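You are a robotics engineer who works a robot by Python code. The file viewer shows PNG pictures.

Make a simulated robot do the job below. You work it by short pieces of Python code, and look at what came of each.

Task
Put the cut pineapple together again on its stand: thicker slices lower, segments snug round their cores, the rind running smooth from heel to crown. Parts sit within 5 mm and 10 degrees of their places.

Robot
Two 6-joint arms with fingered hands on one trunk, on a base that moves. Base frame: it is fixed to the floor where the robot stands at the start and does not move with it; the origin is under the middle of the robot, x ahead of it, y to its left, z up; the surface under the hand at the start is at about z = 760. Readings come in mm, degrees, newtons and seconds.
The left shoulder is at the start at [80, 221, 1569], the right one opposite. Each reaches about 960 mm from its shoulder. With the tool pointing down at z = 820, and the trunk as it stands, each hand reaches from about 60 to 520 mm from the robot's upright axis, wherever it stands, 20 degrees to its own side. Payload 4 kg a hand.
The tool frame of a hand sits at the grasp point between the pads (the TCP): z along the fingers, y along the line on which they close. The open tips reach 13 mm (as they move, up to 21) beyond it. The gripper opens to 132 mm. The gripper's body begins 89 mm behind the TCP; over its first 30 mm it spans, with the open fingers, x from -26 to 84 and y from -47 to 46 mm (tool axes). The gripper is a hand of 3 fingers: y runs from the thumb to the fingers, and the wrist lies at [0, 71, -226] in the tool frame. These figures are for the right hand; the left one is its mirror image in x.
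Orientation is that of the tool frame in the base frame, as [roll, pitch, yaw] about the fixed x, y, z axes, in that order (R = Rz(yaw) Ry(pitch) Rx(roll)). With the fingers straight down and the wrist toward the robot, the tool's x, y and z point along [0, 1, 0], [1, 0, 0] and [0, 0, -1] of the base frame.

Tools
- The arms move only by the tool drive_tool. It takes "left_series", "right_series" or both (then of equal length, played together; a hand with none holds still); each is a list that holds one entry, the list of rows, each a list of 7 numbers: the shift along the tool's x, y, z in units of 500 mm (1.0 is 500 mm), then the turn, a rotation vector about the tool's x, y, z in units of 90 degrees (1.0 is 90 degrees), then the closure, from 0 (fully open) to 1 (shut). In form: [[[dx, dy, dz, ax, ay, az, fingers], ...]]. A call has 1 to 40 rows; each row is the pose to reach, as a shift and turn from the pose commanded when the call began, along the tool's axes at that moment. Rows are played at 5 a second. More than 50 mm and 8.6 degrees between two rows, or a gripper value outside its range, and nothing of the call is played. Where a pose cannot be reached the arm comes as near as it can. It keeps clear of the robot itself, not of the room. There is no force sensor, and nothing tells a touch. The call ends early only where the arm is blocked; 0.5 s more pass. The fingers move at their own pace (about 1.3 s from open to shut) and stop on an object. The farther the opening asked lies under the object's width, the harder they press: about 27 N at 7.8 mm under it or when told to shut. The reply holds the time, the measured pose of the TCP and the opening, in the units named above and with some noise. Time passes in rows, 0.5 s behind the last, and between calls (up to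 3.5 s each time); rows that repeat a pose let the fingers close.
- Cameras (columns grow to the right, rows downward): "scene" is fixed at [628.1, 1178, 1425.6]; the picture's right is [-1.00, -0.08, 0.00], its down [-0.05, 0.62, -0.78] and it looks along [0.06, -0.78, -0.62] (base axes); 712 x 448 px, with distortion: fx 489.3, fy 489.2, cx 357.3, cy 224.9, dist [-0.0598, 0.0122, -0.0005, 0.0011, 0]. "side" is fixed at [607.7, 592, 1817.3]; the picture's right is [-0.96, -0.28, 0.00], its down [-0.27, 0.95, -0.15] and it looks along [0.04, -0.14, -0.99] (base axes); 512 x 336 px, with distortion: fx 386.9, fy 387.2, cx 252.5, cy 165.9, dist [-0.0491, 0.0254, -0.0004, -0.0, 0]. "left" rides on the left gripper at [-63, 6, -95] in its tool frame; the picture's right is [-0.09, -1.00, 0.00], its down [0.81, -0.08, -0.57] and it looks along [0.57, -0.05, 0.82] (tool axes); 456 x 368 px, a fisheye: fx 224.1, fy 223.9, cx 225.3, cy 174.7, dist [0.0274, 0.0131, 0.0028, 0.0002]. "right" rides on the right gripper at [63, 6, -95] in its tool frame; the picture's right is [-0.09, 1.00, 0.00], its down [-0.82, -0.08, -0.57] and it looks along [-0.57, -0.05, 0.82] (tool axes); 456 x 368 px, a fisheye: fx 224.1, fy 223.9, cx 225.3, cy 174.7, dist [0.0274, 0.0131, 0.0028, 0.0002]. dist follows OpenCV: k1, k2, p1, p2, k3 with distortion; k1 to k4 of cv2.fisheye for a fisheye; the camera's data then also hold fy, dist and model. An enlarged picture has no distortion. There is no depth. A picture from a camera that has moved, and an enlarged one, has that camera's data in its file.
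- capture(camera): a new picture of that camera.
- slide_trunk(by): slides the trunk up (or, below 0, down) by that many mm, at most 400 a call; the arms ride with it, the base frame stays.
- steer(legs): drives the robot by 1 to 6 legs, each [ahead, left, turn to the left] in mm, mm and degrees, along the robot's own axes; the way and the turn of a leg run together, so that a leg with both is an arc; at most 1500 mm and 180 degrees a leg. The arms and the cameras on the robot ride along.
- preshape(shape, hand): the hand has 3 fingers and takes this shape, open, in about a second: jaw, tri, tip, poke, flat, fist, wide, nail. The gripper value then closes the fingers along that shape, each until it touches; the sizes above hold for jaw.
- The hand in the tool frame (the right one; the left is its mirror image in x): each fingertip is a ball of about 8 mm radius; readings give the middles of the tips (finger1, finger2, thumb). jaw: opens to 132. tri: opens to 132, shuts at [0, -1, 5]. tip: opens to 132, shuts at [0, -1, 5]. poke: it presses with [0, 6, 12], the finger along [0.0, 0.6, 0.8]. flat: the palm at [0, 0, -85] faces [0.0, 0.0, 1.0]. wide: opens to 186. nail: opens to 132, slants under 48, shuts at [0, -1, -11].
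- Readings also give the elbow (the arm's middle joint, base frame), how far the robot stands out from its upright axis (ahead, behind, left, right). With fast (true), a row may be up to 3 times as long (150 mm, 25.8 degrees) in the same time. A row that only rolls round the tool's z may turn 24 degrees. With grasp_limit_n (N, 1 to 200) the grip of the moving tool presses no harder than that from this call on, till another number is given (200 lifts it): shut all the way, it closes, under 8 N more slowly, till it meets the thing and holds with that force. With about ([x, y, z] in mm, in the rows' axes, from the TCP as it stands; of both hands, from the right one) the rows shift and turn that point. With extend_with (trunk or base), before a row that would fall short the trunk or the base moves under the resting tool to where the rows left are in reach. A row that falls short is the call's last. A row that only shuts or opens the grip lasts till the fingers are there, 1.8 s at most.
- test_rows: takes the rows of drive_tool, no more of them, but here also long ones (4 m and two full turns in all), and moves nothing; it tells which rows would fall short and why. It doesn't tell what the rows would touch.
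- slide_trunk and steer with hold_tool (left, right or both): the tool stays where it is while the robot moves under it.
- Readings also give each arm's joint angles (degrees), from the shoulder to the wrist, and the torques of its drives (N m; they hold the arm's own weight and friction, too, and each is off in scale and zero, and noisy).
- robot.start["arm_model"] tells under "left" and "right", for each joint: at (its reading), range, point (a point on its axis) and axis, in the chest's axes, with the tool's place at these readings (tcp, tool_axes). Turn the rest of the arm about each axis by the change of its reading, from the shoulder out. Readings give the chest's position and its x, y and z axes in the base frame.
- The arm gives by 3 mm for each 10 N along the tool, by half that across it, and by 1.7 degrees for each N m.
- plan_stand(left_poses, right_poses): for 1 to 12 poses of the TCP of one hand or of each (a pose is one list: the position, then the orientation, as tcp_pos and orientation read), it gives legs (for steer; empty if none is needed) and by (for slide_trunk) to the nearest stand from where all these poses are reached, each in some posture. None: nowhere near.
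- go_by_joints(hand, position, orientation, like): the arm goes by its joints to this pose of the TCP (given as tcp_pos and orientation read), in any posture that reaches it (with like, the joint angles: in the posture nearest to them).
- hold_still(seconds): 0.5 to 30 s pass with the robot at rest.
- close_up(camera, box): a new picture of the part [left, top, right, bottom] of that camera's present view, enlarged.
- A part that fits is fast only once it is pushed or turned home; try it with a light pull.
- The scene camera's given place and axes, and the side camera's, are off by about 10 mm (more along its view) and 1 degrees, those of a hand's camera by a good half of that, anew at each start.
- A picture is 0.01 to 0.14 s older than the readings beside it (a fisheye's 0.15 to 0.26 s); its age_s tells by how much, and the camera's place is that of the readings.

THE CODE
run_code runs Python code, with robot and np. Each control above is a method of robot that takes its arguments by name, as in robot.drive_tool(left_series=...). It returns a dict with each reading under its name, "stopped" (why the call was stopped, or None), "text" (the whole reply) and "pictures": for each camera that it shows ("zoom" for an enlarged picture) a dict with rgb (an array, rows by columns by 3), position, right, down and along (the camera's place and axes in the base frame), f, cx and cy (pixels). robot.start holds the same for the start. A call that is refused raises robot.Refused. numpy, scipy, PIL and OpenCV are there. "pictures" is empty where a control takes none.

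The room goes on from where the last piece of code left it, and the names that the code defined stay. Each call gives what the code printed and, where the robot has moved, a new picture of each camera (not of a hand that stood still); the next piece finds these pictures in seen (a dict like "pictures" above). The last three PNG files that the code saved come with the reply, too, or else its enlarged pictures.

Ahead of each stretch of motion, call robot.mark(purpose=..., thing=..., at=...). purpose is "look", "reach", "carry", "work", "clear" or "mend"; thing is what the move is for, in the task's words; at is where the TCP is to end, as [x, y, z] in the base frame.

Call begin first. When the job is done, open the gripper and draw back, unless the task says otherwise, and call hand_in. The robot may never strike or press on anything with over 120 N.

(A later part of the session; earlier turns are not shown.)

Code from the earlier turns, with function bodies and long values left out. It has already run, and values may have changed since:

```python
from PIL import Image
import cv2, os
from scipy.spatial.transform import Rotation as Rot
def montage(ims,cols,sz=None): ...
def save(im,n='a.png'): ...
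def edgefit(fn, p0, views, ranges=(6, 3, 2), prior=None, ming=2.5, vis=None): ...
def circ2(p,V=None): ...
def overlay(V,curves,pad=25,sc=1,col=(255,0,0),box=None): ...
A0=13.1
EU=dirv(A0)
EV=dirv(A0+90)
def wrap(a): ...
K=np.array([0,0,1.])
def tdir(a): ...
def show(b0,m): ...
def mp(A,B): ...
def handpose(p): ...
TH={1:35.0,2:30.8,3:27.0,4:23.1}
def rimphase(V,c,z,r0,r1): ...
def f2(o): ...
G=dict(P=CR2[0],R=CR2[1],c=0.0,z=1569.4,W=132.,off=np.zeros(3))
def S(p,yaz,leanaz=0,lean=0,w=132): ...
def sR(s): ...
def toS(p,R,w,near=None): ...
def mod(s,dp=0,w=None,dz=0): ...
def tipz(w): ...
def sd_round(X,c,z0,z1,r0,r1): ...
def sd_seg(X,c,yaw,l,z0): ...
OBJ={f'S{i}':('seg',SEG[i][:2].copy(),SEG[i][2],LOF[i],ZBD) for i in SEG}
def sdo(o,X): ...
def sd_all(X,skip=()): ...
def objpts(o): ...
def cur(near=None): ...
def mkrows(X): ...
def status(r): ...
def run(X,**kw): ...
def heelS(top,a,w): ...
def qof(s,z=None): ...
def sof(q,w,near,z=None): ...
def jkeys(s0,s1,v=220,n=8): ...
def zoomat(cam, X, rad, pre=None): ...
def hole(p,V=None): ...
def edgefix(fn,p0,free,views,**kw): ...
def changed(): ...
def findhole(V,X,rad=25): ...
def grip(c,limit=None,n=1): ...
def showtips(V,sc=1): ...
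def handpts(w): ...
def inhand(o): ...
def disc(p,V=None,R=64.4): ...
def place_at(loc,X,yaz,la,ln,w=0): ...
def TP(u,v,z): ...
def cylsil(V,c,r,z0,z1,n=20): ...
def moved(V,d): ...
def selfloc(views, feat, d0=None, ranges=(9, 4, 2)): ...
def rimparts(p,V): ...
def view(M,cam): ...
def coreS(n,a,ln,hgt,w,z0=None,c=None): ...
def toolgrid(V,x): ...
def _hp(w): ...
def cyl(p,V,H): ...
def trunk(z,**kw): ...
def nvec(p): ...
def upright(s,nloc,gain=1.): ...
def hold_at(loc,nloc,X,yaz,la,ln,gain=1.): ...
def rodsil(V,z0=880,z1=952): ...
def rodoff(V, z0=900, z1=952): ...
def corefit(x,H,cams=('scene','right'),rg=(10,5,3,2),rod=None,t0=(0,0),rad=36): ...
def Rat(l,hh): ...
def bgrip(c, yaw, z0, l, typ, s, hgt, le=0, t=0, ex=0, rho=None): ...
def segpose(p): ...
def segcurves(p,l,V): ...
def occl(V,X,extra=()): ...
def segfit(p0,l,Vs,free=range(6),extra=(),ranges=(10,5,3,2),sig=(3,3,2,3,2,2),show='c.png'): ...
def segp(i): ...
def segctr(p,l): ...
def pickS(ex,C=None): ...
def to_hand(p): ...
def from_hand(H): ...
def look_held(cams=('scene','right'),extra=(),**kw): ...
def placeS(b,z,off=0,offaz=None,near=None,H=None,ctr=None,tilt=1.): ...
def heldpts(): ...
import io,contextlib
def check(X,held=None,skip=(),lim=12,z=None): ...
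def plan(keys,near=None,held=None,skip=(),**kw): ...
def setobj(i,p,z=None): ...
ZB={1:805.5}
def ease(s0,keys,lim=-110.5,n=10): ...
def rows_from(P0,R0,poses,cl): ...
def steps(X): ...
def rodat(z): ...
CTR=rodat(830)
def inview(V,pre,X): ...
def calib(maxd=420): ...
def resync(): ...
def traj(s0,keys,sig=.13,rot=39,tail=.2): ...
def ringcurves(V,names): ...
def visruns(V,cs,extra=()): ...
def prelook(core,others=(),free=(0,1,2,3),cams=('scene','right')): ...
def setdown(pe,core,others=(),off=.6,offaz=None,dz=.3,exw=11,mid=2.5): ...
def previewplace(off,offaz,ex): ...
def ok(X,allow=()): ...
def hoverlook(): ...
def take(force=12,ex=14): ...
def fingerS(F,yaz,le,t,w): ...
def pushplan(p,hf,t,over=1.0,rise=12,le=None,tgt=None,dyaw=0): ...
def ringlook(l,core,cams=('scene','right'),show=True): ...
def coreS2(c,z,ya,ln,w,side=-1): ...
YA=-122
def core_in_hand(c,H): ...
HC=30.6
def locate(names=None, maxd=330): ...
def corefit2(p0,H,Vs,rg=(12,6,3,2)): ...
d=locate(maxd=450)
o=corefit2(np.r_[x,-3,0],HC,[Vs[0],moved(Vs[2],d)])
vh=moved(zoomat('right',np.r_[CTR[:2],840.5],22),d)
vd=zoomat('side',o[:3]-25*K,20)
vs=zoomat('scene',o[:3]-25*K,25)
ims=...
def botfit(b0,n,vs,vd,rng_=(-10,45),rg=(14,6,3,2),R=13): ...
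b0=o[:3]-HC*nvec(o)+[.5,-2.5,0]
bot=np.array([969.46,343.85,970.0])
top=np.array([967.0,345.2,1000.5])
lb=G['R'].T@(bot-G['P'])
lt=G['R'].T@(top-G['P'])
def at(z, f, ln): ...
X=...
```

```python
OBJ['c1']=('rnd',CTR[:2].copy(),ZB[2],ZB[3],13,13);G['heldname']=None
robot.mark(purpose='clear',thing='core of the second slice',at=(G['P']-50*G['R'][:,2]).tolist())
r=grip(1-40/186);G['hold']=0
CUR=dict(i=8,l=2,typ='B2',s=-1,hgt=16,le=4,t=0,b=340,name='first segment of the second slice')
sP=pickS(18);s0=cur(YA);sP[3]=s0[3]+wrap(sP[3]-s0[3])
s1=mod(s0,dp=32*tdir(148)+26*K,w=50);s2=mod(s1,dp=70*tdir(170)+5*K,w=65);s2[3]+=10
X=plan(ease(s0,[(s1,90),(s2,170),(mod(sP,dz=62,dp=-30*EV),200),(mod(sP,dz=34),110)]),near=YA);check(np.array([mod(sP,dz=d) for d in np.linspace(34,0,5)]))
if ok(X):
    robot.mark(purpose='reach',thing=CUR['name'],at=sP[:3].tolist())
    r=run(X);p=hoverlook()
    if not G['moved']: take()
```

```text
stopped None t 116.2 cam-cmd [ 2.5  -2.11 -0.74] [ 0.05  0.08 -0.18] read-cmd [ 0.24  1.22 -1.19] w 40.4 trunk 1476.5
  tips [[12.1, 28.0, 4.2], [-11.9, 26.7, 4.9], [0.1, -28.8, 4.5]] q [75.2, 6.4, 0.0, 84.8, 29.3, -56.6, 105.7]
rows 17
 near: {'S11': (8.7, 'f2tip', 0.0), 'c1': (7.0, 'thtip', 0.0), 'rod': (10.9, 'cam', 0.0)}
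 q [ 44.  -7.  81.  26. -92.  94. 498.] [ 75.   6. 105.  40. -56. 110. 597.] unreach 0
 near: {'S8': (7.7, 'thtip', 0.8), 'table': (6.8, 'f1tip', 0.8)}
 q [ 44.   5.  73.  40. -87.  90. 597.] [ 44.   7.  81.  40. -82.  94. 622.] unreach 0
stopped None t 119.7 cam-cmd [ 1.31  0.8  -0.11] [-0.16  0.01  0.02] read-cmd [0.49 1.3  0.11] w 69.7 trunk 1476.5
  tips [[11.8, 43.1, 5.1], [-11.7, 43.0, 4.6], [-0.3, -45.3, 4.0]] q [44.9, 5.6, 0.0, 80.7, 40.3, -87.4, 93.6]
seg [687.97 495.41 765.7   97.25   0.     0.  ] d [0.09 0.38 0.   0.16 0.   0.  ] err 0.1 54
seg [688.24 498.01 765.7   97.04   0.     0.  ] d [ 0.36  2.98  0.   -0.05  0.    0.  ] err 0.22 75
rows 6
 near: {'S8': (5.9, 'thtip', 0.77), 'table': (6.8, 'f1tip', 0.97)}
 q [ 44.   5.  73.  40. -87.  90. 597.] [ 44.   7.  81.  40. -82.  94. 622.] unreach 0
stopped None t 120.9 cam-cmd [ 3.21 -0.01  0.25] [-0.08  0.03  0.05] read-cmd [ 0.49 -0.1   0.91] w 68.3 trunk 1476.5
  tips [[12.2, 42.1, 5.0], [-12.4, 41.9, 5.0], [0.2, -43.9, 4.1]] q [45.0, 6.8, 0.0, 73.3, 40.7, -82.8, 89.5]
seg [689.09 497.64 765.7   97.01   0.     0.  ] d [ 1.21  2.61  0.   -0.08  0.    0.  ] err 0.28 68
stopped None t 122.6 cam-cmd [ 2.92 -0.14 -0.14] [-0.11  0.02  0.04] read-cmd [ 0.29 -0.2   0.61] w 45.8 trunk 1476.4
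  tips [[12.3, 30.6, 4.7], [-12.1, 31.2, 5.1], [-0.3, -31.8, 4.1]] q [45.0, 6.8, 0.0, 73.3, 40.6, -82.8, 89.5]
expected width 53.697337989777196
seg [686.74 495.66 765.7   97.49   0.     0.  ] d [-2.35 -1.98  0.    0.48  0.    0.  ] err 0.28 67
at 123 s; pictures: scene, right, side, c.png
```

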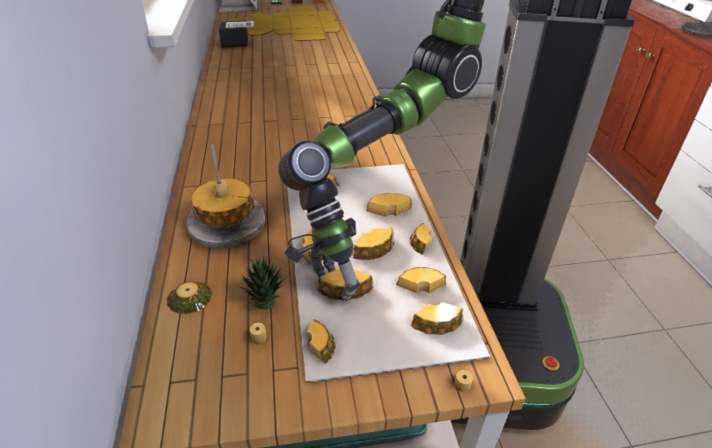

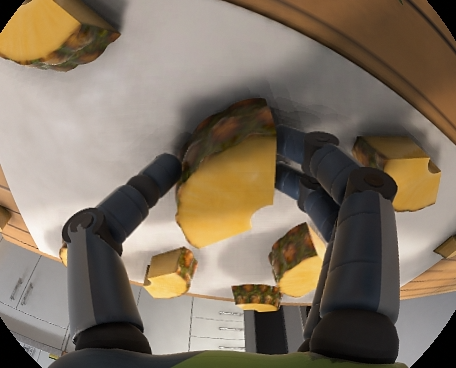

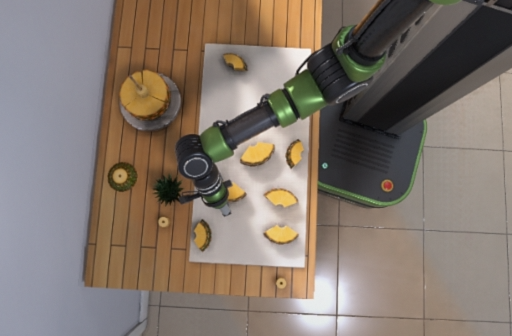

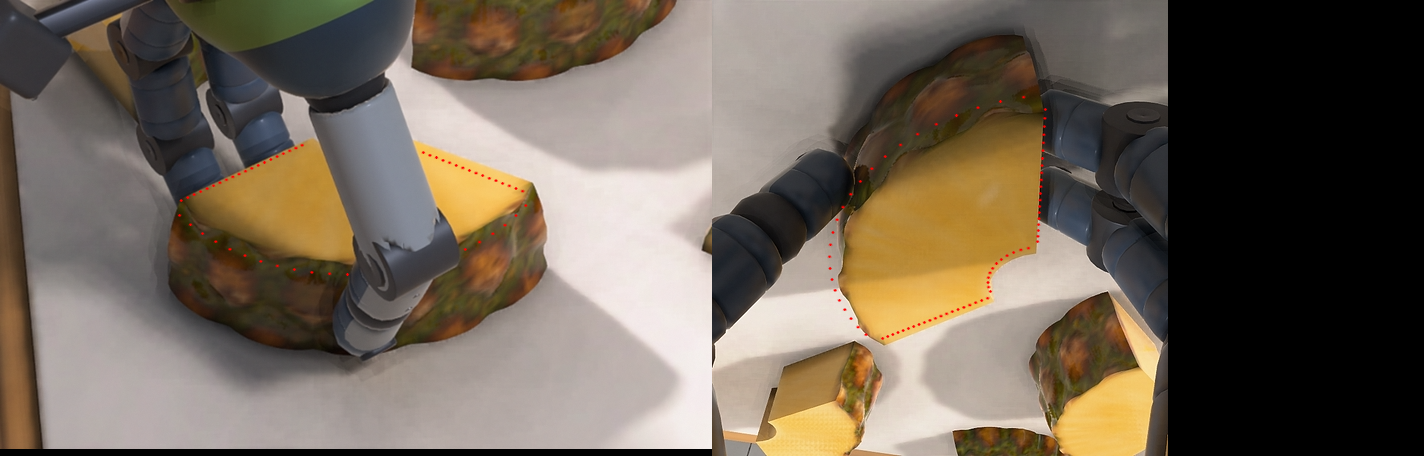

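```python
def fixH(): p0=segp(CUR['i']);pb=from_hand(G['Hfit']);G['H']=to_hand(p0+.6*(pb-p0))
fixH();b=340;l=2;s0=cur(-64)
s3=placeS(b,ZB[l]+7,13,-32,near=-168);s2=placeS(b,ZB[l]+16,58,-60,near=-168)
s1=mod(s2,dp=-125*EU+15*EV);s1[3]+=25
X=plan(ease(s0,[(mod(s0,dz=25),80),(mod(s0,dz=70,dp=-40*EV),160),(s1,200),(s2,170),(s3,90)],lim=-112),near=-64,held=heldpts(),skip=('S8',));print(steps(X))
if ok(X):
    robot.mark(purpose='carry',thing=CUR['name'],at=placeS(b,ZB[l],near=-168)[:3].tolist())
    r=run(X);p1,p2=prelook('c1')
```

```text
rows 24
 near: {'table': (6.9, 'f1tip', 0.0), 'table*': (0.1, 'held', 0.0), 'c1*': (-10.1, 'held', 0.7), 'rod*': (-0.4, 'held', 0.7), 'S2*': (7.0, 'held', 0.94), 'c1': (10.3, 'f2tip', 0.96)}
 q [ 44.  -1.  66.  17. -93.  90. 539.] [ 88.  22.  95.  40. -52. 159. 643.] unreach 0
(np.float64(32.9), np.float64(7.7))
NOT RUN {'c1*': (-10.1, 'held', 0.7), 'rod*': (-0.4, 'held', 0.7)}
at 123 s; pictures: none, as the robot has not moved
```

```python
s2=placeS(b,ZB[l]+16,62,-72,near=-168);s1=mod(s2,dp=-105*EU-12*EV);s1[3]+=20
X=plan(ease(s0,[(mod(s0,dz=25),80),(mod(s0,dz=70,dp=-45*EV),160),(s1,210),(s2,170),(s3,90)],lim=-112),near=-64,held=heldpts(),skip=('S8',));print(steps(X))
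if ok(X):
    robot.mark(purpose='carry',thing=CUR['name'],at=placeS(b,ZB[l],near=-168)[:3].tolist())
    r=run(X);p1,p2=prelook('c1')
```

```text
rows 24
 near: {'table': (6.9, 'f1tip', 0.0), 'table*': (0.1, 'held', 0.0), 'S2*': (7.0, 'held', 0.94), 'c1*': (10.0, 'held', 0.95), 'c1': (10.3, 'f2tip', 0.96)}
 q [ 44.  -1.  68.  17. -94.  90. 539.] [ 91.  21.  95.  40. -52. 159. 638.] unreach 0
(np.float64(32.6), np.float64(7.8))
stopped None t 127.5 cam-cmd [ 2.02 -2.42 -1.33] [-0.35  0.24 -0.01] read-cmd [ 1.57  0.47 -0.79] w 42.1 trunk 1476.6
  tips [[12.2, 27.1, 4.2], [-11.7, 28.5, 4.9], [0.6, -28.7, 3.0]] q [80.5, 20.6, 0.0, 68.2, 17.5, -52.1, 158.4]
rod across 0.18 [-0.79 -0.62  0.  ]
core by hand cam [-1.47  1.35] 0.24
core by scene [-0.42  1.16] 0.23
seg [977.19 338.9  847.5   -3.24   0.     0.  ] d [-0.64 -1.15  0.    3.66  0.    0.  ] err 0.37 60
seg [977.04 339.98 847.98  -6.59   0.     0.  ] d [-0.78 -0.07  0.48  0.31  0.    0.  ] err 0.64 111
at 127 s; pictures: scene, right, side, c.png
```

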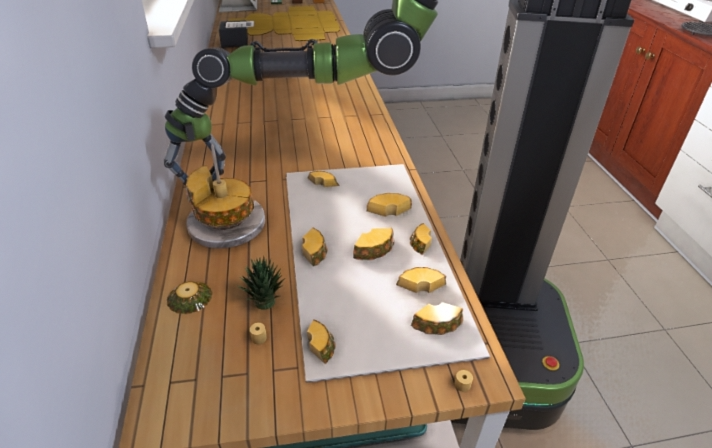

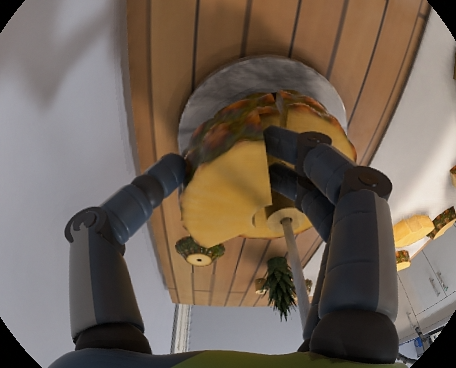

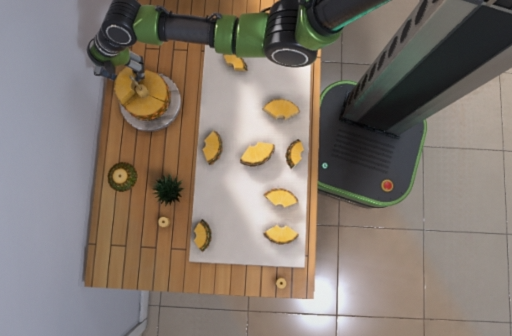

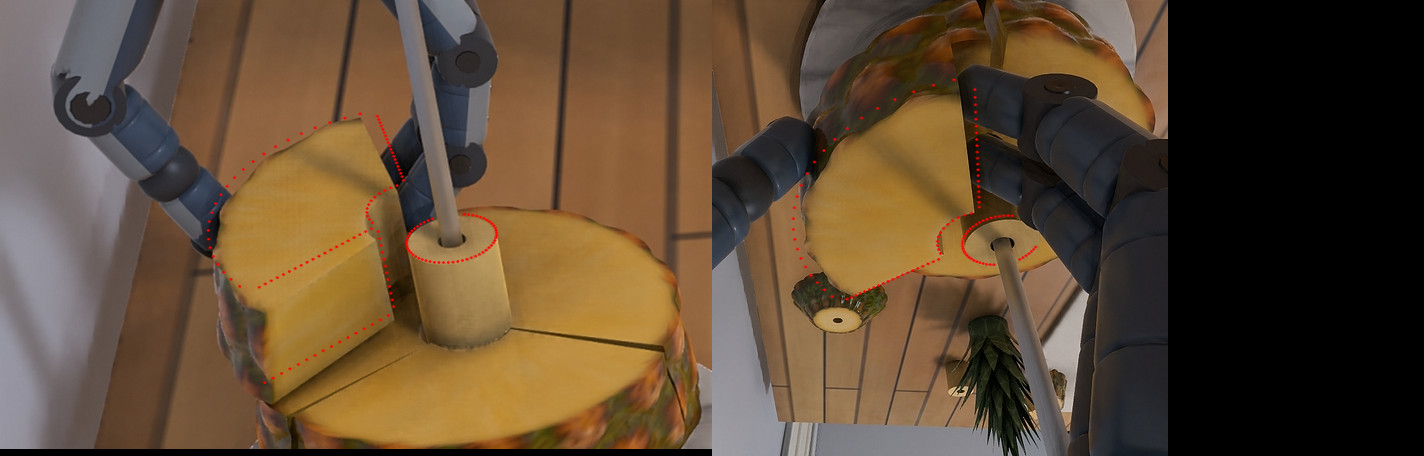

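```python
Vs=G['Vs'];best=None
def multifit(p,l,Vs,extra,inits,**kw):
    res=[]
    for dp in inits:
        buf=io.StringIO()
        with contextlib.redirect_stdout(buf): q=segfit(p+dp,l,Vs,extra=extra,show=None,**kw)
        t=buf.getvalue().split('err')[1].split();res.append((float(t[0])/int(t[1])*100,q,t))
    res.sort(key=lambda x:x[0])
    for x in res[:3]: print(x[1],x[2])
    q=res[0][1];save(montage([overlay(v,visruns(v,segcurves(q,l,v)),box=(0,0,999,999)) for v in Vs],3 if len(Vs)>2 else 2),'c.png');return q
vd=zoomat('side',segctr(p1,2),60)
pm=multifit(np.array([977.2,339.5,847.5,0,0,0]),2,[Vs[0],vd,Vs[1]],('c1',),[np.array([0,0,0,a,tx,ty]) for a in(-2,2) for tx in(-3,0,3) for ty in(0,3)],ranges=(9,5,3,2),sig=(3,3,3,5,4,4))
```

```text
[975.47 339.57 846.25   0.03  -1.75   2.13] ['0.48', '210']
[977.42 340.89 845.24   0.08  -1.95  -0.35] ['0.47', '203']
[978.06 337.96 845.61   1.79  -4.32  -2.18] ['0.52', '205']
at 127 s; pictures: none, as the robot has not moved
```

View /workdir/runs/start0/c.png

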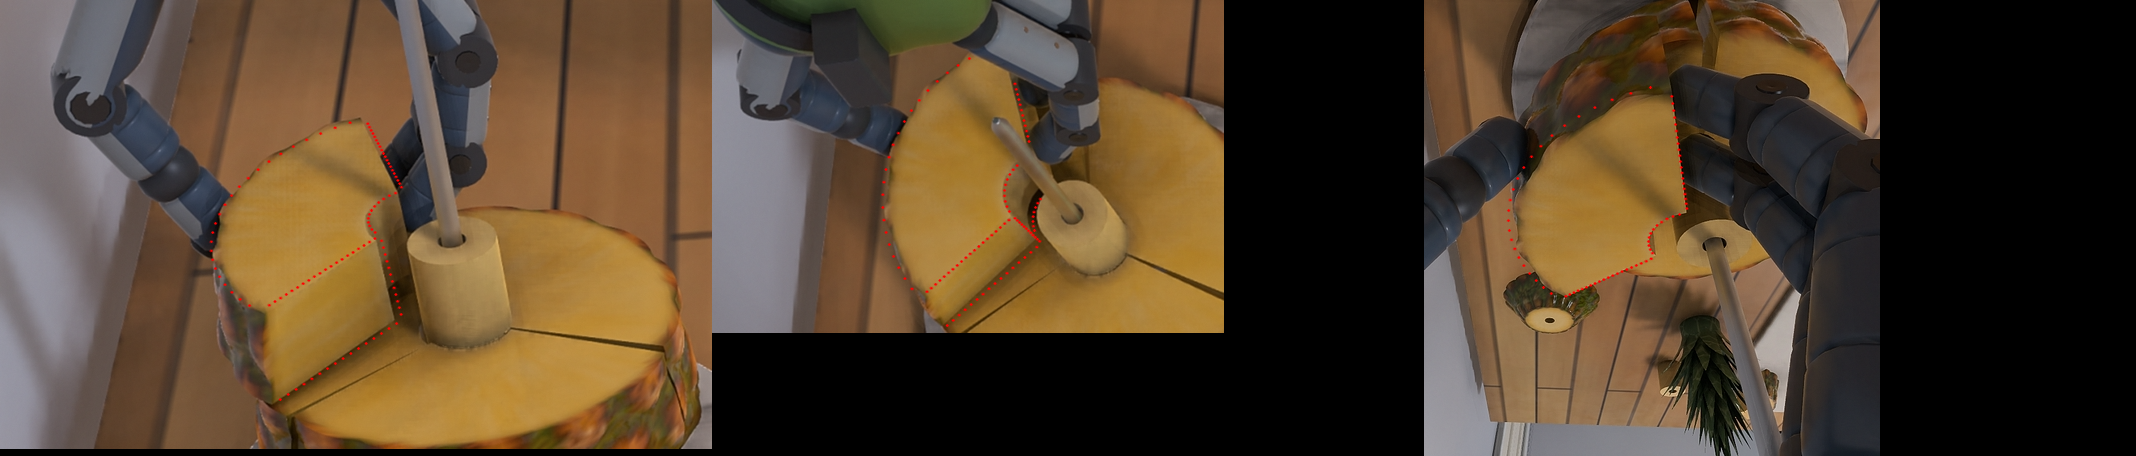

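```python
OBJ['c1']=('rnd',CTR[:2]+[-.6,1.0],ZB[2],ZB[3],13,13)
p=setdown(np.array([976.3,339.7,845.9,0.2,-2,1.3]),'c1',off=.8,exw=11)
```

```text
rows 5
 near: {'S2*': (0.3, 'held', 0.96), 'S3*': (0.8, 'held', 0.96), 'c1': (3.7, 'f2tip', 0.96), 'c1*': (1.1, 'held', 0.96), 'c3*': (1.7, 'held', 0.92), 'S11*': (1.9, 'held', 0.96), 'S2': (10.7, 'f1tip', 0.96), 'S11': (7.5, 'f1tip', 0.96), 'rod*': (11.0, 'held', 0.96)}
 q [ 80.  16.  69.  13. -52. 159. 620.] [ 80.  20.  74.  17. -49. 168. 634.] unreach 0
stopped None t 128.7 cam-cmd [ 2.5  -3.12 -1.43] [-0.17  0.14  0.03] read-cmd [ 1.3  -1.08  0.96] w 42.1 trunk 1476.6
  tips [[12.2, 27.1, 4.2], [-11.7, 28.5, 4.9], [0.6, -28.7, 3.0]] q [80.3, 16.4, 0.0, 73.1, 13.9, -49.1, 167.0]
stopped None t 130.0 cam-cmd [ 1.77 -2.17 -2.51] [-0.14  0.15 -0.04] read-cmd [ 1.4   0.32 -1.14] w 64.1 trunk 1476.6
  tips [[12.2, 39.2, 5.3], [-11.7, 40.3, 4.5], [0.4, -41.1, 3.7]] q [80.2, 16.5, 0.0, 72.9, 13.8, -49.0, 167.1]
seg [964.34 348.07 840.5   -7.94  -0.     0.  ] d [-1.98  3.9   0.   -1.04  0.    0.  ] err 0.46 78
   off [-1.19  3.8 ] b -21.0
seg [965.17 343.87 840.5   -5.76  -0.     0.  ] d [-1.15 -0.3   0.    1.14  0.    0.  ] err 0.25 72
   off [-0.35 -0.39] b -18.9
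core by hand cam [-0.72 -0.92] 0.23
at 130 s; pictures: scene, right, side, c.png
```

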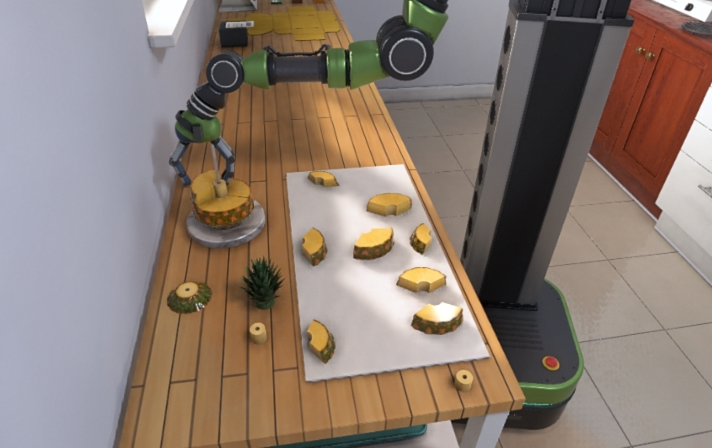

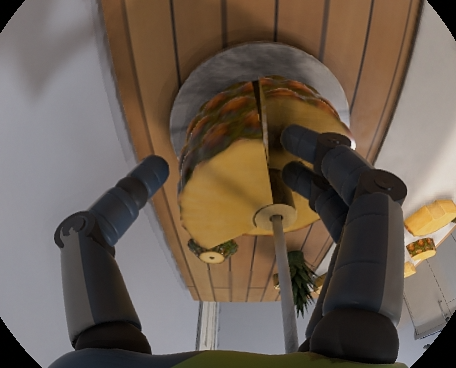

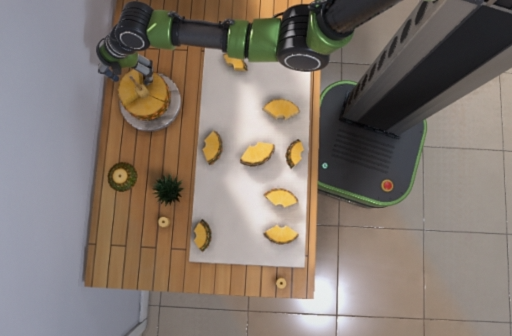

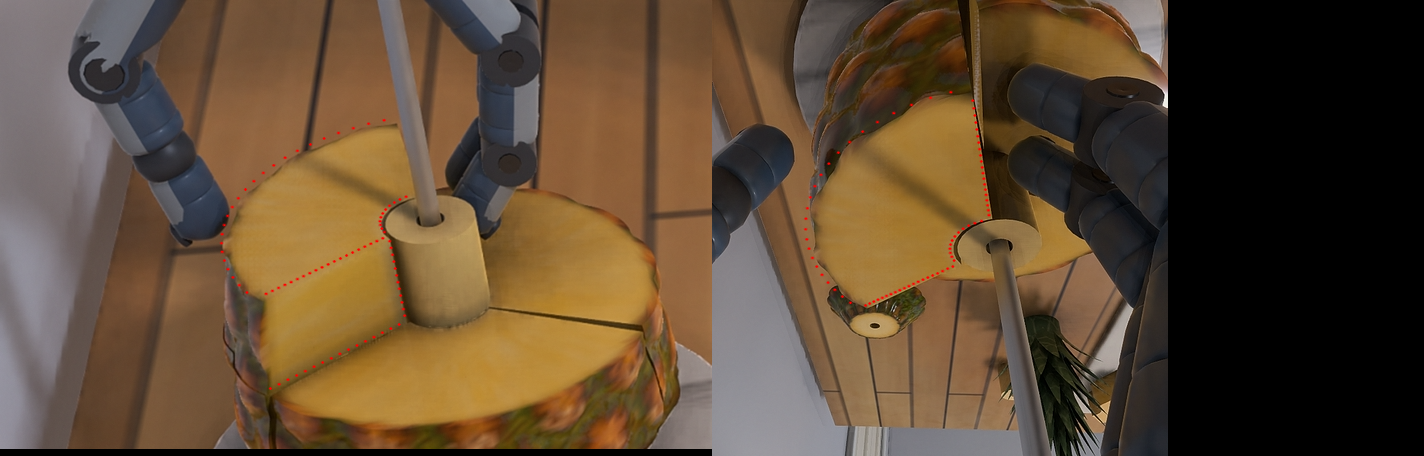

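```python
setobj(8,np.r_[CTR[:2]+[-.1,1.3],ZB[2],-5.9,0,0])
def take(force=11,ex=14):
    sP=pickS(ex);sP[3]=cur()[3]+wrap(sP[3]-cur()[3]);X=plan([(mod(sP,dz=14,w=sP[6]+4),100),(sP,55)],near=sP[3],tail=0)
    if not ok(X): return False
    r=run(X);i=CUR['i'];l=CUR['l'];p0=segp(i)
    r=grip(1.0,force,n=2);G['hold']=r['right_gripper_width'];print('expected width',pickS(0)[6])
    Vs=[zoomat(c,segctr(p0,l),62) for c in('scene','right')]
    pb=segfit(p0,l,Vs[1:],free=[0,1,3],show=None);G['Hfit']=to_hand(pb);G['H']=to_hand(p0+.6*(pb-p0))
    save(montage([overlay(v,visruns(v,segcurves(p0,l,v)),box=(0,0,999,999)) for v in Vs],2),'c.png');return True
def near_(s,s0): s=s.copy();s[3]=s0[3]+wrap(s[3]-s0[3]);return s
CUR=dict(i=4,l=2,typ='B1',s=-1,hgt=17,le=8,t=0,b=220,name='second segment of the second slice')
s0=cur(-175);sP=near_(pickS(18),s0)
s1=mod(s0,dz=30,dp=4*tdir(281));s2=mod(s1,dp=55*tdir(255)+6*K,w=sP[6]);s2[3]+=12;s3=mod(s2,dp=-130*EU+10*EV-12*K);s3[3]+=35
X=plan(ease(s0,[(s1,90),(s2,160),(s3,200),(mod(sP,dz=55),200),(mod(sP,dz=34),110)]),near=-175);check(np.array([mod(sP,dz=d) for d in np.linspace(34,0,5)]))
if ok(X):
    robot.mark(purpose='reach',thing=CUR['name'],at=sP[:3].tolist())
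    r=run(X);p=hoverlook()
    if not G['moved']: take()
```

```text
rows 22
 near: {'S8': (6.9, 'thtip', 0.01), 'S11': (7.2, 'f1tip', 0.0), 'c1': (6.6, 'f2tip', 0.01)}
 q [  80.  -32.   74.   13. -109.   41.  451.] [ 97.  16. 115.  46. -49. 168. 620.] unreach 0
 near: {'S4': (5.5, 'f1tip', 0.8), 'table': (6.9, 'f2tip', 0.8)}
 q [  93.  -31.  105.   31. -106.   38.  464.] [  93.  -30.  112.   32. -102.   41.  496.] unreach 0
stopped None t 134.5 cam-cmd [ 1.92  1.17 -0.75] [-0.08  0.1   0.04] read-cmd [0.07 0.97 0.24] w 75.5 trunk 1477.1
  tips [[12.2, 44.4, 5.5], [-11.9, 45.2, 5.4], [-0.4, -47.0, 3.3]] q [94.2, -30.6, 0.0, 111.8, 31.6, -107.5, 40.3]
seg [597.9  300.06 765.7  -78.01   0.     0.  ] d [-0.05 -0.2   0.    0.4   0.    0.  ] err 0.42 115
seg [598.77 300.59 765.7  -78.26   0.     0.  ] d [0.82 0.32 0.   0.15 0.   0.  ] err 0.26 72
rows 5
 near: {'S4': (3.6, 'f1tip', 0.96), 'table': (6.9, 'f2tip', 0.96)}
 q [  93.  -31.  105.   31. -106.   38.  465.] [  93.  -30.  112.   32. -102.   41.  497.] unreach 0
stopped None t 136.0 cam-cmd [1.85 2.   1.22] [-0.05  0.22 -0.08] read-cmd [1.07 1.27 1.14] w 70.6 trunk 1477.1
  tips [[11.3, 43.0, 4.7], [-11.6, 43.6, 4.5], [0.4, -44.8, 4.1]] q [94.2, -29.0, 0.0, 105.1, 30.9, -103.1, 37.5]
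stopped None t 138.5 cam-cmd [ 2.44  0.77 -0.71] [-0.13  0.12 -0.09] read-cmd [0.77 1.77 0.94] w 49.5 trunk 1477.1
  tips [[11.5, 34.8, 4.6], [-11.2, 28.2, 5.2], [-0.1, -34.7, 4.2]] q [94.2, -28.9, 0.0, 105.0, 30.9, -103.0, 37.6]
expected width 57.369129164756444
seg [598.49 300.43 765.7  -76.95   0.     0.  ] d [0.54 0.16 0.   1.46 0.   0.  ] err 0.46 64
at 139 s; pictures: scene, right, side, c.png
```

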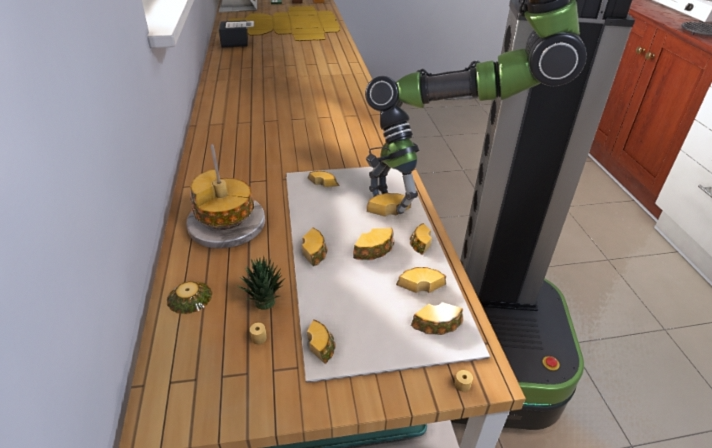

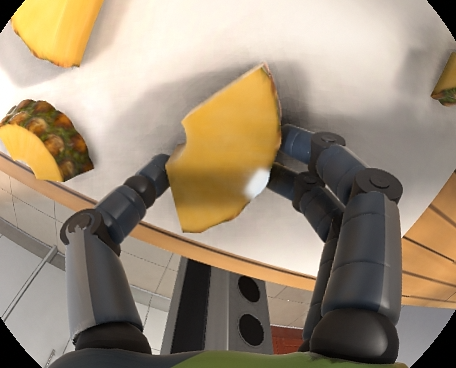

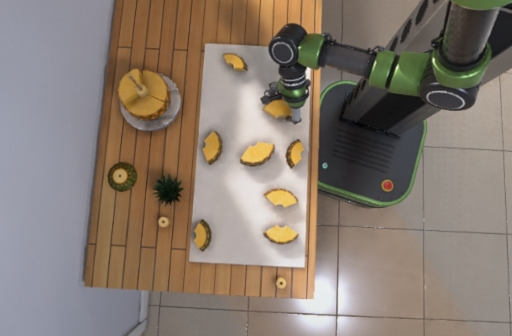

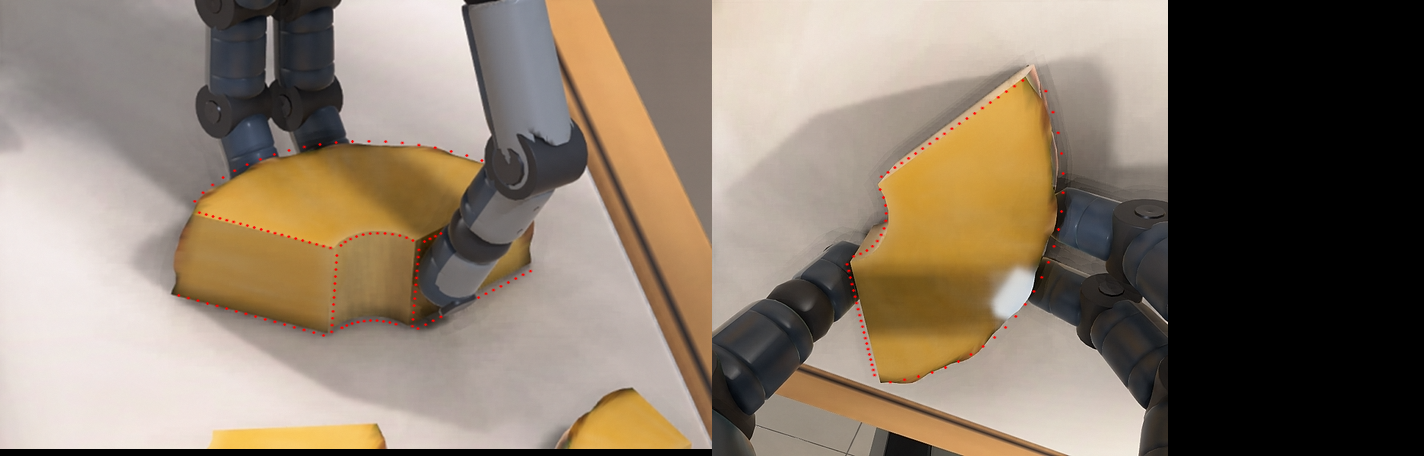

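```python
def prelook(core,others=(),side=True):
    i,l=CUR['i'],CUR['l'];p=from_hand(G['H']);setobj(i,p);X_=(2*segctr(p,l)+np.r_[CTR[:2],p[2]+TH[l]])/3
    Vs=[zoomat(c,X_,60) for c in ('scene','right')];G['Vs']=Vs;ex=(core,)+tuple(others);o=OBJ[core]
    cs=[]
    for V in Vs:
        cv_=visruns(V,circ2(np.r_[o[1],o[3],13,4.1])[:1],(f'S{i}',))
        if sum(len(c) for c in cv_)>12:
            q=edgefit(lambda q,V:[c+np.r_[q,0] for c in cv_],[0,0],[V],ranges=(7,4,2),ming=1.5);print('core by',V['cam'],o[1]+q[0]-CTR[:2],round(q[1],2),q[2])
    print('expected',p);print('hand cam, vs pose at closing');pf=from_hand(G['Hfit']);p1=segfit(pf,l,Vs[1:],free=[0,1,3],extra=ex,show=None,ranges=(12,6,3,2))
    p2=multifit(p+(p1-pf),l,Vs,ex,[np.zeros(6),np.array([0,0,-1,0,0,0])],ranges=(7,4,3,2),sig=(3,3,2,4,2,2))
    return p+(p1-pf),p2
b=220;s0=cur(-60);s3=placeS(b,ZB[l]+7,13,215,near=-108);s2=placeS(b,ZB[l]+18,75,200,near=-108)
X=plan(ease(s0,[(mod(s0,dz=25),80),(mod(s0,dz=68,dp=50*EU),170),(s2,200),(s3,110)],lim=-112),near=-60,held=heldpts(),skip=('S4',))
if ok(X):
    robot.mark(purpose='carry',thing=CUR['name'],at=placeS(b,ZB[l],near=-108)[:3].tolist())
    r=run(X);p1,p2=prelook('c1',('S8',))
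```

```text
rows 17
 near: {'table': (7.0, 'f2tip', 0.0), 'table*': (0.1, 'held', 0.0), 'S11*': (7.0, 'held', 0.92), 'c1': (9.4, 'thtip', 0.94), 'c1*': (11.6, 'held', 0.95)}
 q [  83.  -30.   85.   31. -110.   38.  459.] [ 93.   8. 113.  40. -79.  95. 581.] unreach 0
stopped None t 142.9 cam-cmd [ 2.71 -0.1  -0.33] [ 0.1   0.02 -0.34] read-cmd [ 2.11 -0.09 -0.66] w 49.7 trunk 1477.6
  tips [[11.5, 34.8, 4.6], [-11.2, 28.2, 5.2], [-0.1, -34.7, 4.2]] q [83.9, 8.8, 0.0, 84.4, 38.7, -79.6, 95.1]
core by scene [-0.39  1.21] 0.23 54
core by right [-1.85 -0.9 ] 0.16 55
expected [ 956.84  334.59  847.5  -126.9     0.      0.  ]
hand cam, vs pose at closing
seg [ 957.05  334.39  847.5  -126.03    0.      0.  ] d [ 0.02 -0.07  0.    0.28  0.    0.  ] err 0.4 65
[ 956.98  333.66  846.69 -126.23   -1.67    0.23] ['0.31', '130']
[ 956.99  333.64  846.69 -126.23   -1.72    0.22] ['0.31', '130']
at 143 s; pictures: scene, right, side, c.png
```

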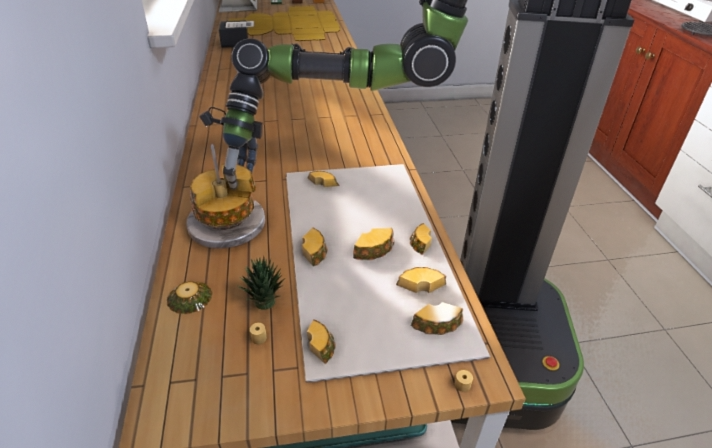

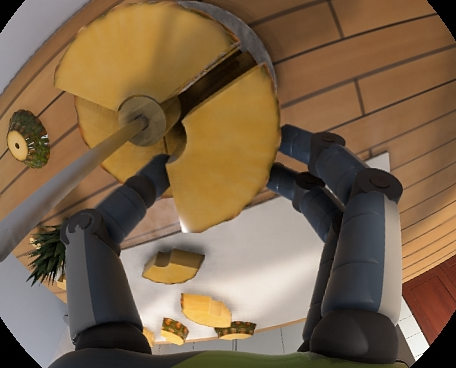

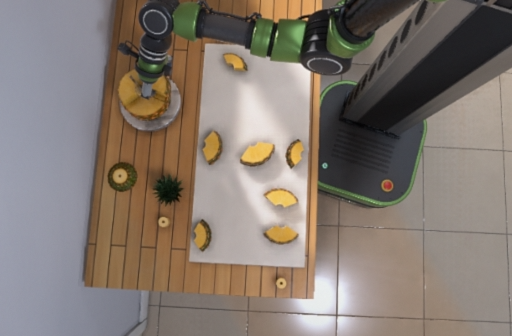

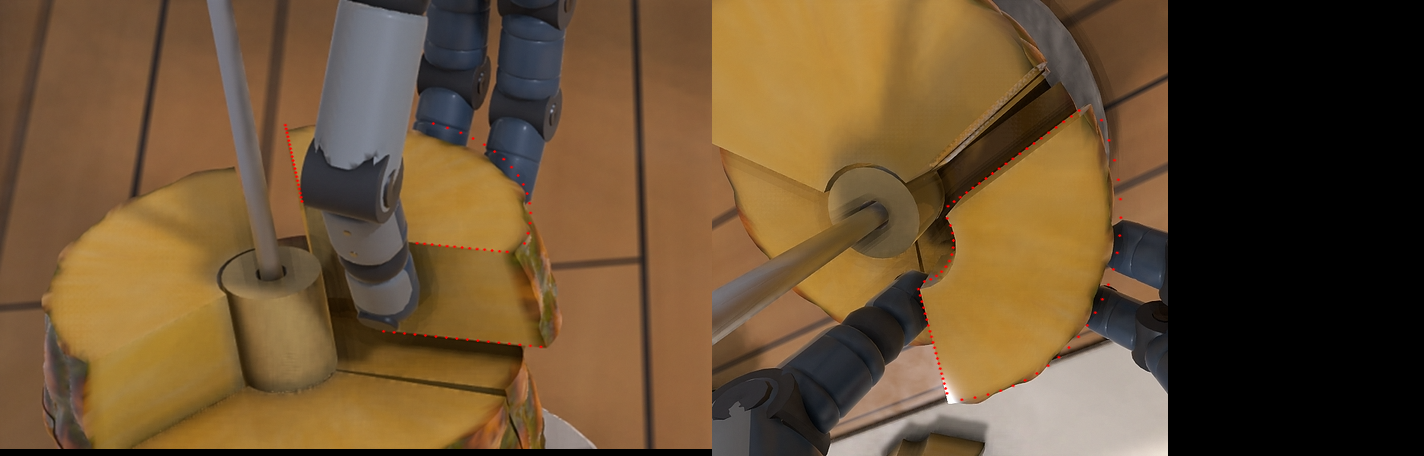

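```python
OBJ['c1']=('rnd',CTR[:2]+[-.4,.8],ZB[2],ZB[3],13,13)
def setdown(pe,core,others=(),off=.6,offaz=None,dz=.3,exw=11,mid=2.5,show=False):
    i,l,b=CUR['i'],CUR['l'],CUR['b'];G['H']=to_hand(pe);near=cur()[3]
    X=plan([(placeS(b,ZB[l]+2.7,off+mid,offaz,near=near),35),(placeS(b,ZB[l]+dz,off,offaz,near=near),20)],near=near,held=heldpts(),skip=(f'S{i}',),tail=0)
    if not ok(X,allow=(core,core+'*')): return
    r=run(X);pe=from_hand(G['H'])
    robot.mark(purpose='clear',thing=CUR.get('name','segment'),at=(G['P']+60*K).tolist())
    r=grip(1-(pickS(exw)[6])/186);G['hold']=0;pe[2]=ZB[l];setobj(i,pe)
    Vs=[zoomat(c,(2*segctr(pe,l)+np.r_[CTR[:2],pe[2]+TH[l]])/3,60) for c in('scene','right')];ex=(core,)+tuple(others);G['Vs']=Vs;out=[]
    for v in Vs: p=segfit(pe,l,[v],free=[0,1,3],extra=ex,show=None,ranges=(7,4,2));print('   off',p[:2]-CTR[:2],'b',round(p[3]-A0,1));out.append(p)
    o=OBJ[core];cv_=visruns(Vs[1],circ2(np.r_[o[1],o[3],13,4.1])[:1])
    if sum(len(c) for c in cv_)>12: q=edgefit(lambda q,V:[c+np.r_[q,0] for c in cv_],[0,0],Vs[1:],ranges=(7,4,2),ming=1.5);print('core by hand cam',o[1]+q[0]-CTR[:2],round(q[1],2))
    save(montage([overlay(v,visruns(v,segcurves(pe,l,v)),box=(0,0,999,999)) for v in Vs],2),'c.png');return out
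out=setdown(np.array([958.0,335.6,847.1,-126.6,0,0]),'c1',('S8',),off=.5)
CURn=dict(i=6,l=2,typ='B1',s=-1,hgt=18,le=6,t=-10,b=100,name='third segment of the second slice')
sP=pickS(18,CURn);print(qof(sP),qof(mod(sP,dz=34)))
for d in (21,23):
    s=bgrip(CTR+d*tdir(132),100,ZB[2],2,'B1',-1,18,6,-10,7);check(np.array([s]),skip=('S6',))
```

```text
rows 5
 near: {'S3*': (0.7, 'held', 0.92), 'S8*': (2.0, 'held', 0.92), 'S11*': (0.3, 'held', 0.96), 'c1': (2.6, 'thtip', 0.96), 'c1*': (0.7, 'held', 0.96), 'c3*': (0.3, 'held', 0.92), 'S2*': (1.7, 'held', 0.96), 'S3': (9.3, 'thtip', 0.92), 'S11': (9.5, 'thtip', 0.96), 'rod*': (10.8, 'held', 0.88)}
 q [ 82.   8.  82.  38. -79.  95. 582.] [ 83.   9.  85.  38. -77.  95. 591.] unreach 0
stopped None t 144.0 cam-cmd [ 1.46 -1.61 -1.33] [-0.    0.04  0.1 ] read-cmd [ 0.13 -0.3  -0.36] w 49.7 trunk 1477.6
  tips [[11.5, 34.8, 4.6], [-11.2, 28.2, 5.2], [-0.1, -34.7, 4.2]] q [83.0, 10.0, 0.0, 81.8, 38.7, -77.9, 94.9]
stopped None t 145.1 cam-cmd [ 1.24 -0.84  0.44] [ 0.04 -0.    0.11] read-cmd [0.63 0.   1.14] w 67.6 trunk 1477.6
  tips [[12.1, 41.7, 5.1], [-12.1, 41.2, 4.8], [0.2, -42.7, 4.3]] q [82.9, 10.0, 0.0, 81.8, 38.7, -77.8, 94.9]
seg [ 963.57  346.99  840.5  -125.13   -0.      0.  ] d [-1.65  3.13  0.    1.77  0.    0.  ] err 0.49 44
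   off [-1.95  2.73] b -138.2
seg [ 966.37  343.34  840.5  -126.69   -0.      0.  ] d [ 1.15 -0.52  0.    0.21  0.    0.  ] err 0.43 74
   off [ 0.85 -0.92] b -139.8
core by hand cam [ 0.03 -0.98] 0.21
[ 15.17 -14.18  92.03 -50.01 -87.38 -84.36] [ 15.17 -15.57  99.05 -49.95 -91.   -88.67]
 near: {'S8': (0.3, 'thtip', 0.0), 'c1': (3.0, 'thtip', 0.0)}
 q [  54.   17.   70.  -50.  -76. -105.  633.] [  54.   17.   70.  -50.  -76. -105.  633.] unreach 0
 near: {'S8': (2.3, 'thtip', 0.0), 'c1': (3.7, 'thtip', 0.0)}
 q [  54.   17.   70.  -50.  -76. -105.  632.] [  54.   17.   70.  -50.  -76. -105.  632.] unreach 0
at 145 s; pictures: scene, right, side, c.png
```

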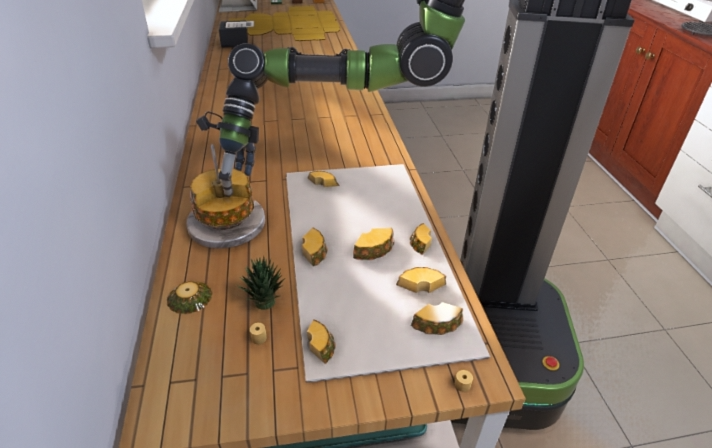

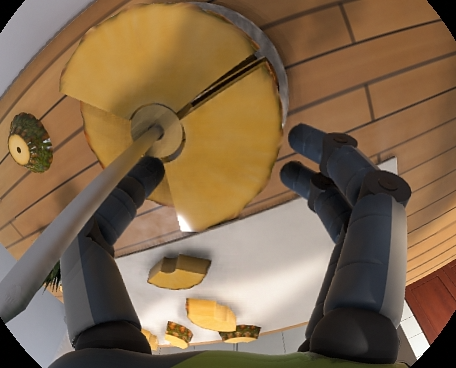

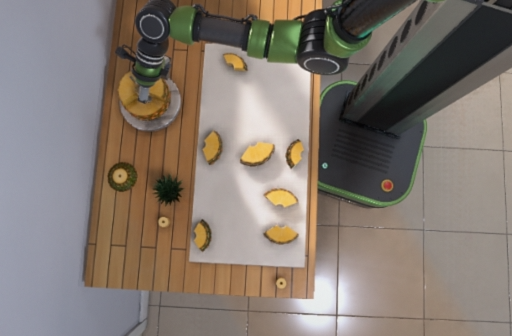

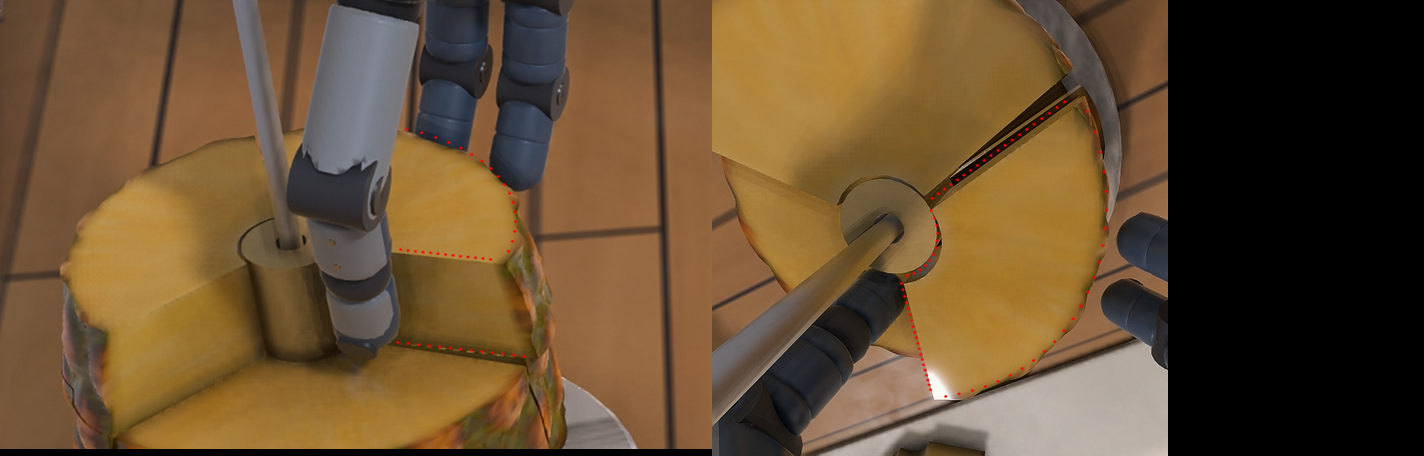

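```python
setobj(4,np.r_[CTR[:2]+[-1.2,.5],ZB[2],-126.6,0,0]);CUR=CURn
s0=cur(-108);sP=pickS(18);print(sP[3])
s1=mod(s0,dz=30,dp=4*tdir(161));s2=mod(s1,dp=90*tdir(175)+2*K,w=sP[6]);s2[3]+=30
s3=mod(sP,dz=75,dp=20*EU-10*EV);s3[3]-=55
X=plan(ease(s0,[(s1,90),(s2,160),(s3,200),(mod(sP,dz=52),200),(mod(sP,dz=34),110)],n=16),near=-108);print(steps(X));check(np.array([mod(sP,dz=d) for d in np.linspace(34,0,5)]))
if ok(X):
    robot.mark(purpose='reach',thing=CUR['name'],at=sP[:3].tolist())
    r=run(X);out=ringlook(2,'c1',cams=('scene','side'));os.replace('c.png','e.png');p=hoverlook()
    if not G['moved']: take()
```

```text
148.5780911494516
 extra lean 23.5 end 0.0
rows 41
 near: {'S3': (9.4, 'thtip', 0.0), 'S4': (3.9, 'thtip', 0.05), 'c1': (5.0, 'thtip', 0.0)}
 q [  15.  -17.   82.  -50. -110.  -89.  465.] [ 83.   9. 112.  38. -77.  97. 591.] unreach 0
(np.float64(22.7), np.float64(10.6))
 near: {'S6': (4.4, 'f1tip', 0.8), 'table': (0.3, 'f2tip', 0.8)}
 q [ 15. -16.  92. -50. -91. -89. 524.] [ 15. -14.  99. -50. -87. -84. 553.] unreach 0
NOT RUN steps 22.7 10.6
at 145 s; pictures: none, as the robot has not moved
```

```python
def steps(X):
    Rs=[G['R']]+[sR(s) for s in X];P=np.vstack([G['P'],X[:,:3]])
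    return np.linalg.norm(np.diff(P,axis=0),axis=1).max().round(1),round(max(np.linalg.norm(Rot.from_matrix(a.T@b_).as_rotvec(degrees=True)) for a,b_ in zip(Rs,Rs[1:])),1)
def run(X,**kw):
    N=40
    while len(X):
        rows=mkrows(X[:N])
        try: r=robot.drive_tool(right_series=[rows],**kw)
        except robot.Refused as e:
            print('refused',e)
            if N==40: N=18;continue
            raise
        s=X[:N][-1];X=X[N:];G['P']=s[:3].copy();G['R']=sR(s);G['c']=rows[-1][6]
        if r['stopped'] or 'short' in r['text']: print('!!',r['text']);break
    status(r);return r
CUR.update(hgt=19,t=-7);sP=pickS(18);s3=mod(sP,dz=75,dp=20*EU-10*EV);s3[3]-=55
X=plan(ease(s0,[(s1,100),(s2,160),(s3,200),(mod(sP,dz=48),200),(mod(sP,dz=34),110)],n=16),near=-108,rot=41);print(steps(X));check(np.array([mod(sP,dz=d) for d in np.linspace(34,0,5)]))
if ok(X):
    robot.mark(purpose='reach',thing=CUR['name'],at=sP[:3].tolist())
    r=run(X);out=ringlook(2,'c1',cams=('scene','side'));os.replace('c.png','e.png');p=hoverlook()
    if not G['moved']: take()
```

```text
extra lean 24.5 end 0.0
rows 38
 near: {'S3': (9.4, 'thtip', 0.0), 'S4': (3.8, 'thtip', 0.05), 'c1': (5.0, 'thtip', 0.01)}
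 q [  18.  -17.   82.  -47. -111.  -91.  463.] [ 83.   9. 112.  38. -77.  97. 591.] unreach 0
(np.float64(24.6), np.float64(8.3))
 near: {'S6': (4.9, 'f1tip', 0.8), 'table': (3.7, 'f2tip', 0.8)}
 q [ 18. -16.  93. -47. -90. -91. 518.] [ 18. -14. 100. -47. -86. -87. 548.] unreach 0
stopped None t 153.4 cam-cmd [-0.93 -2.15  0.81] [-0.12  0.17 -0.09] read-cmd [-0.38  0.37 -0.19] w 73.9 trunk 1476.1
  tips [[11.9, 45.0, 4.9], [-12.1, 44.5, 5.3], [0.0, -45.8, 3.5]] q [18.6, -15.8, 0.0, 100.7, -47.1, -89.4, -92.0]
S4 off [-2.92  1.41] radial 0.6 b 219.7
S8 off [-0.32  1.74] radial -0.5 b 340.6
seg [655.46 380.5  765.7  130.18   0.     0.  ] d [-0.16  0.44  0.    0.    0.    0.  ] err 0.17 71
seg [655.89 380.34 765.7  130.47   0.     0.  ] d [0.27 0.28 0.   0.29 0.   0.  ] err 0.16 67
rows 5
 near: {'S6': (3.0, 'f1tip', 0.96), 'table': (4.0, 'f2tip', 0.96)}
 q [ 18. -16.  94. -47. -90. -91. 517.] [ 18. -15. 101. -47. -86. -87. 546.] unreach 0
stopped None t 154.7 cam-cmd [ 0.83 -1.49  0.58] [-0.26  0.22 -0.27] read-cmd [-0.18  0.97  0.31] w 72.3 trunk 1476.1
  tips [[11.8, 44.1, 4.9], [-12.1, 44.5, 5.3], [0.6, -44.7, 3.9]] q [18.7, -14.4, 0.0, 93.8, -47.3, -85.6, -88.0]
stopped None t 156.3 cam-cmd [ 0.98 -1.73  0.39] [-0.22  0.24 -0.27] read-cmd [-0.08  0.77  0.21] w 52.8 trunk 1476.1
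  tips [[12.0, 37.3, 4.4], [-12.6, 29.4, 5.0], [0.3, -36.5, 4.1]] q [18.7, -14.4, 0.0, 93.8, -47.2, -85.5, -88.0]
expected width 57.644217081363905
seg [656.85 380.25 765.7  130.8    0.     0.  ] d [1.23 0.19 0.   0.63 0.   0.  ] err 0.28 71
at 156 s; pictures: scene, right, side, e.png, c.png
```

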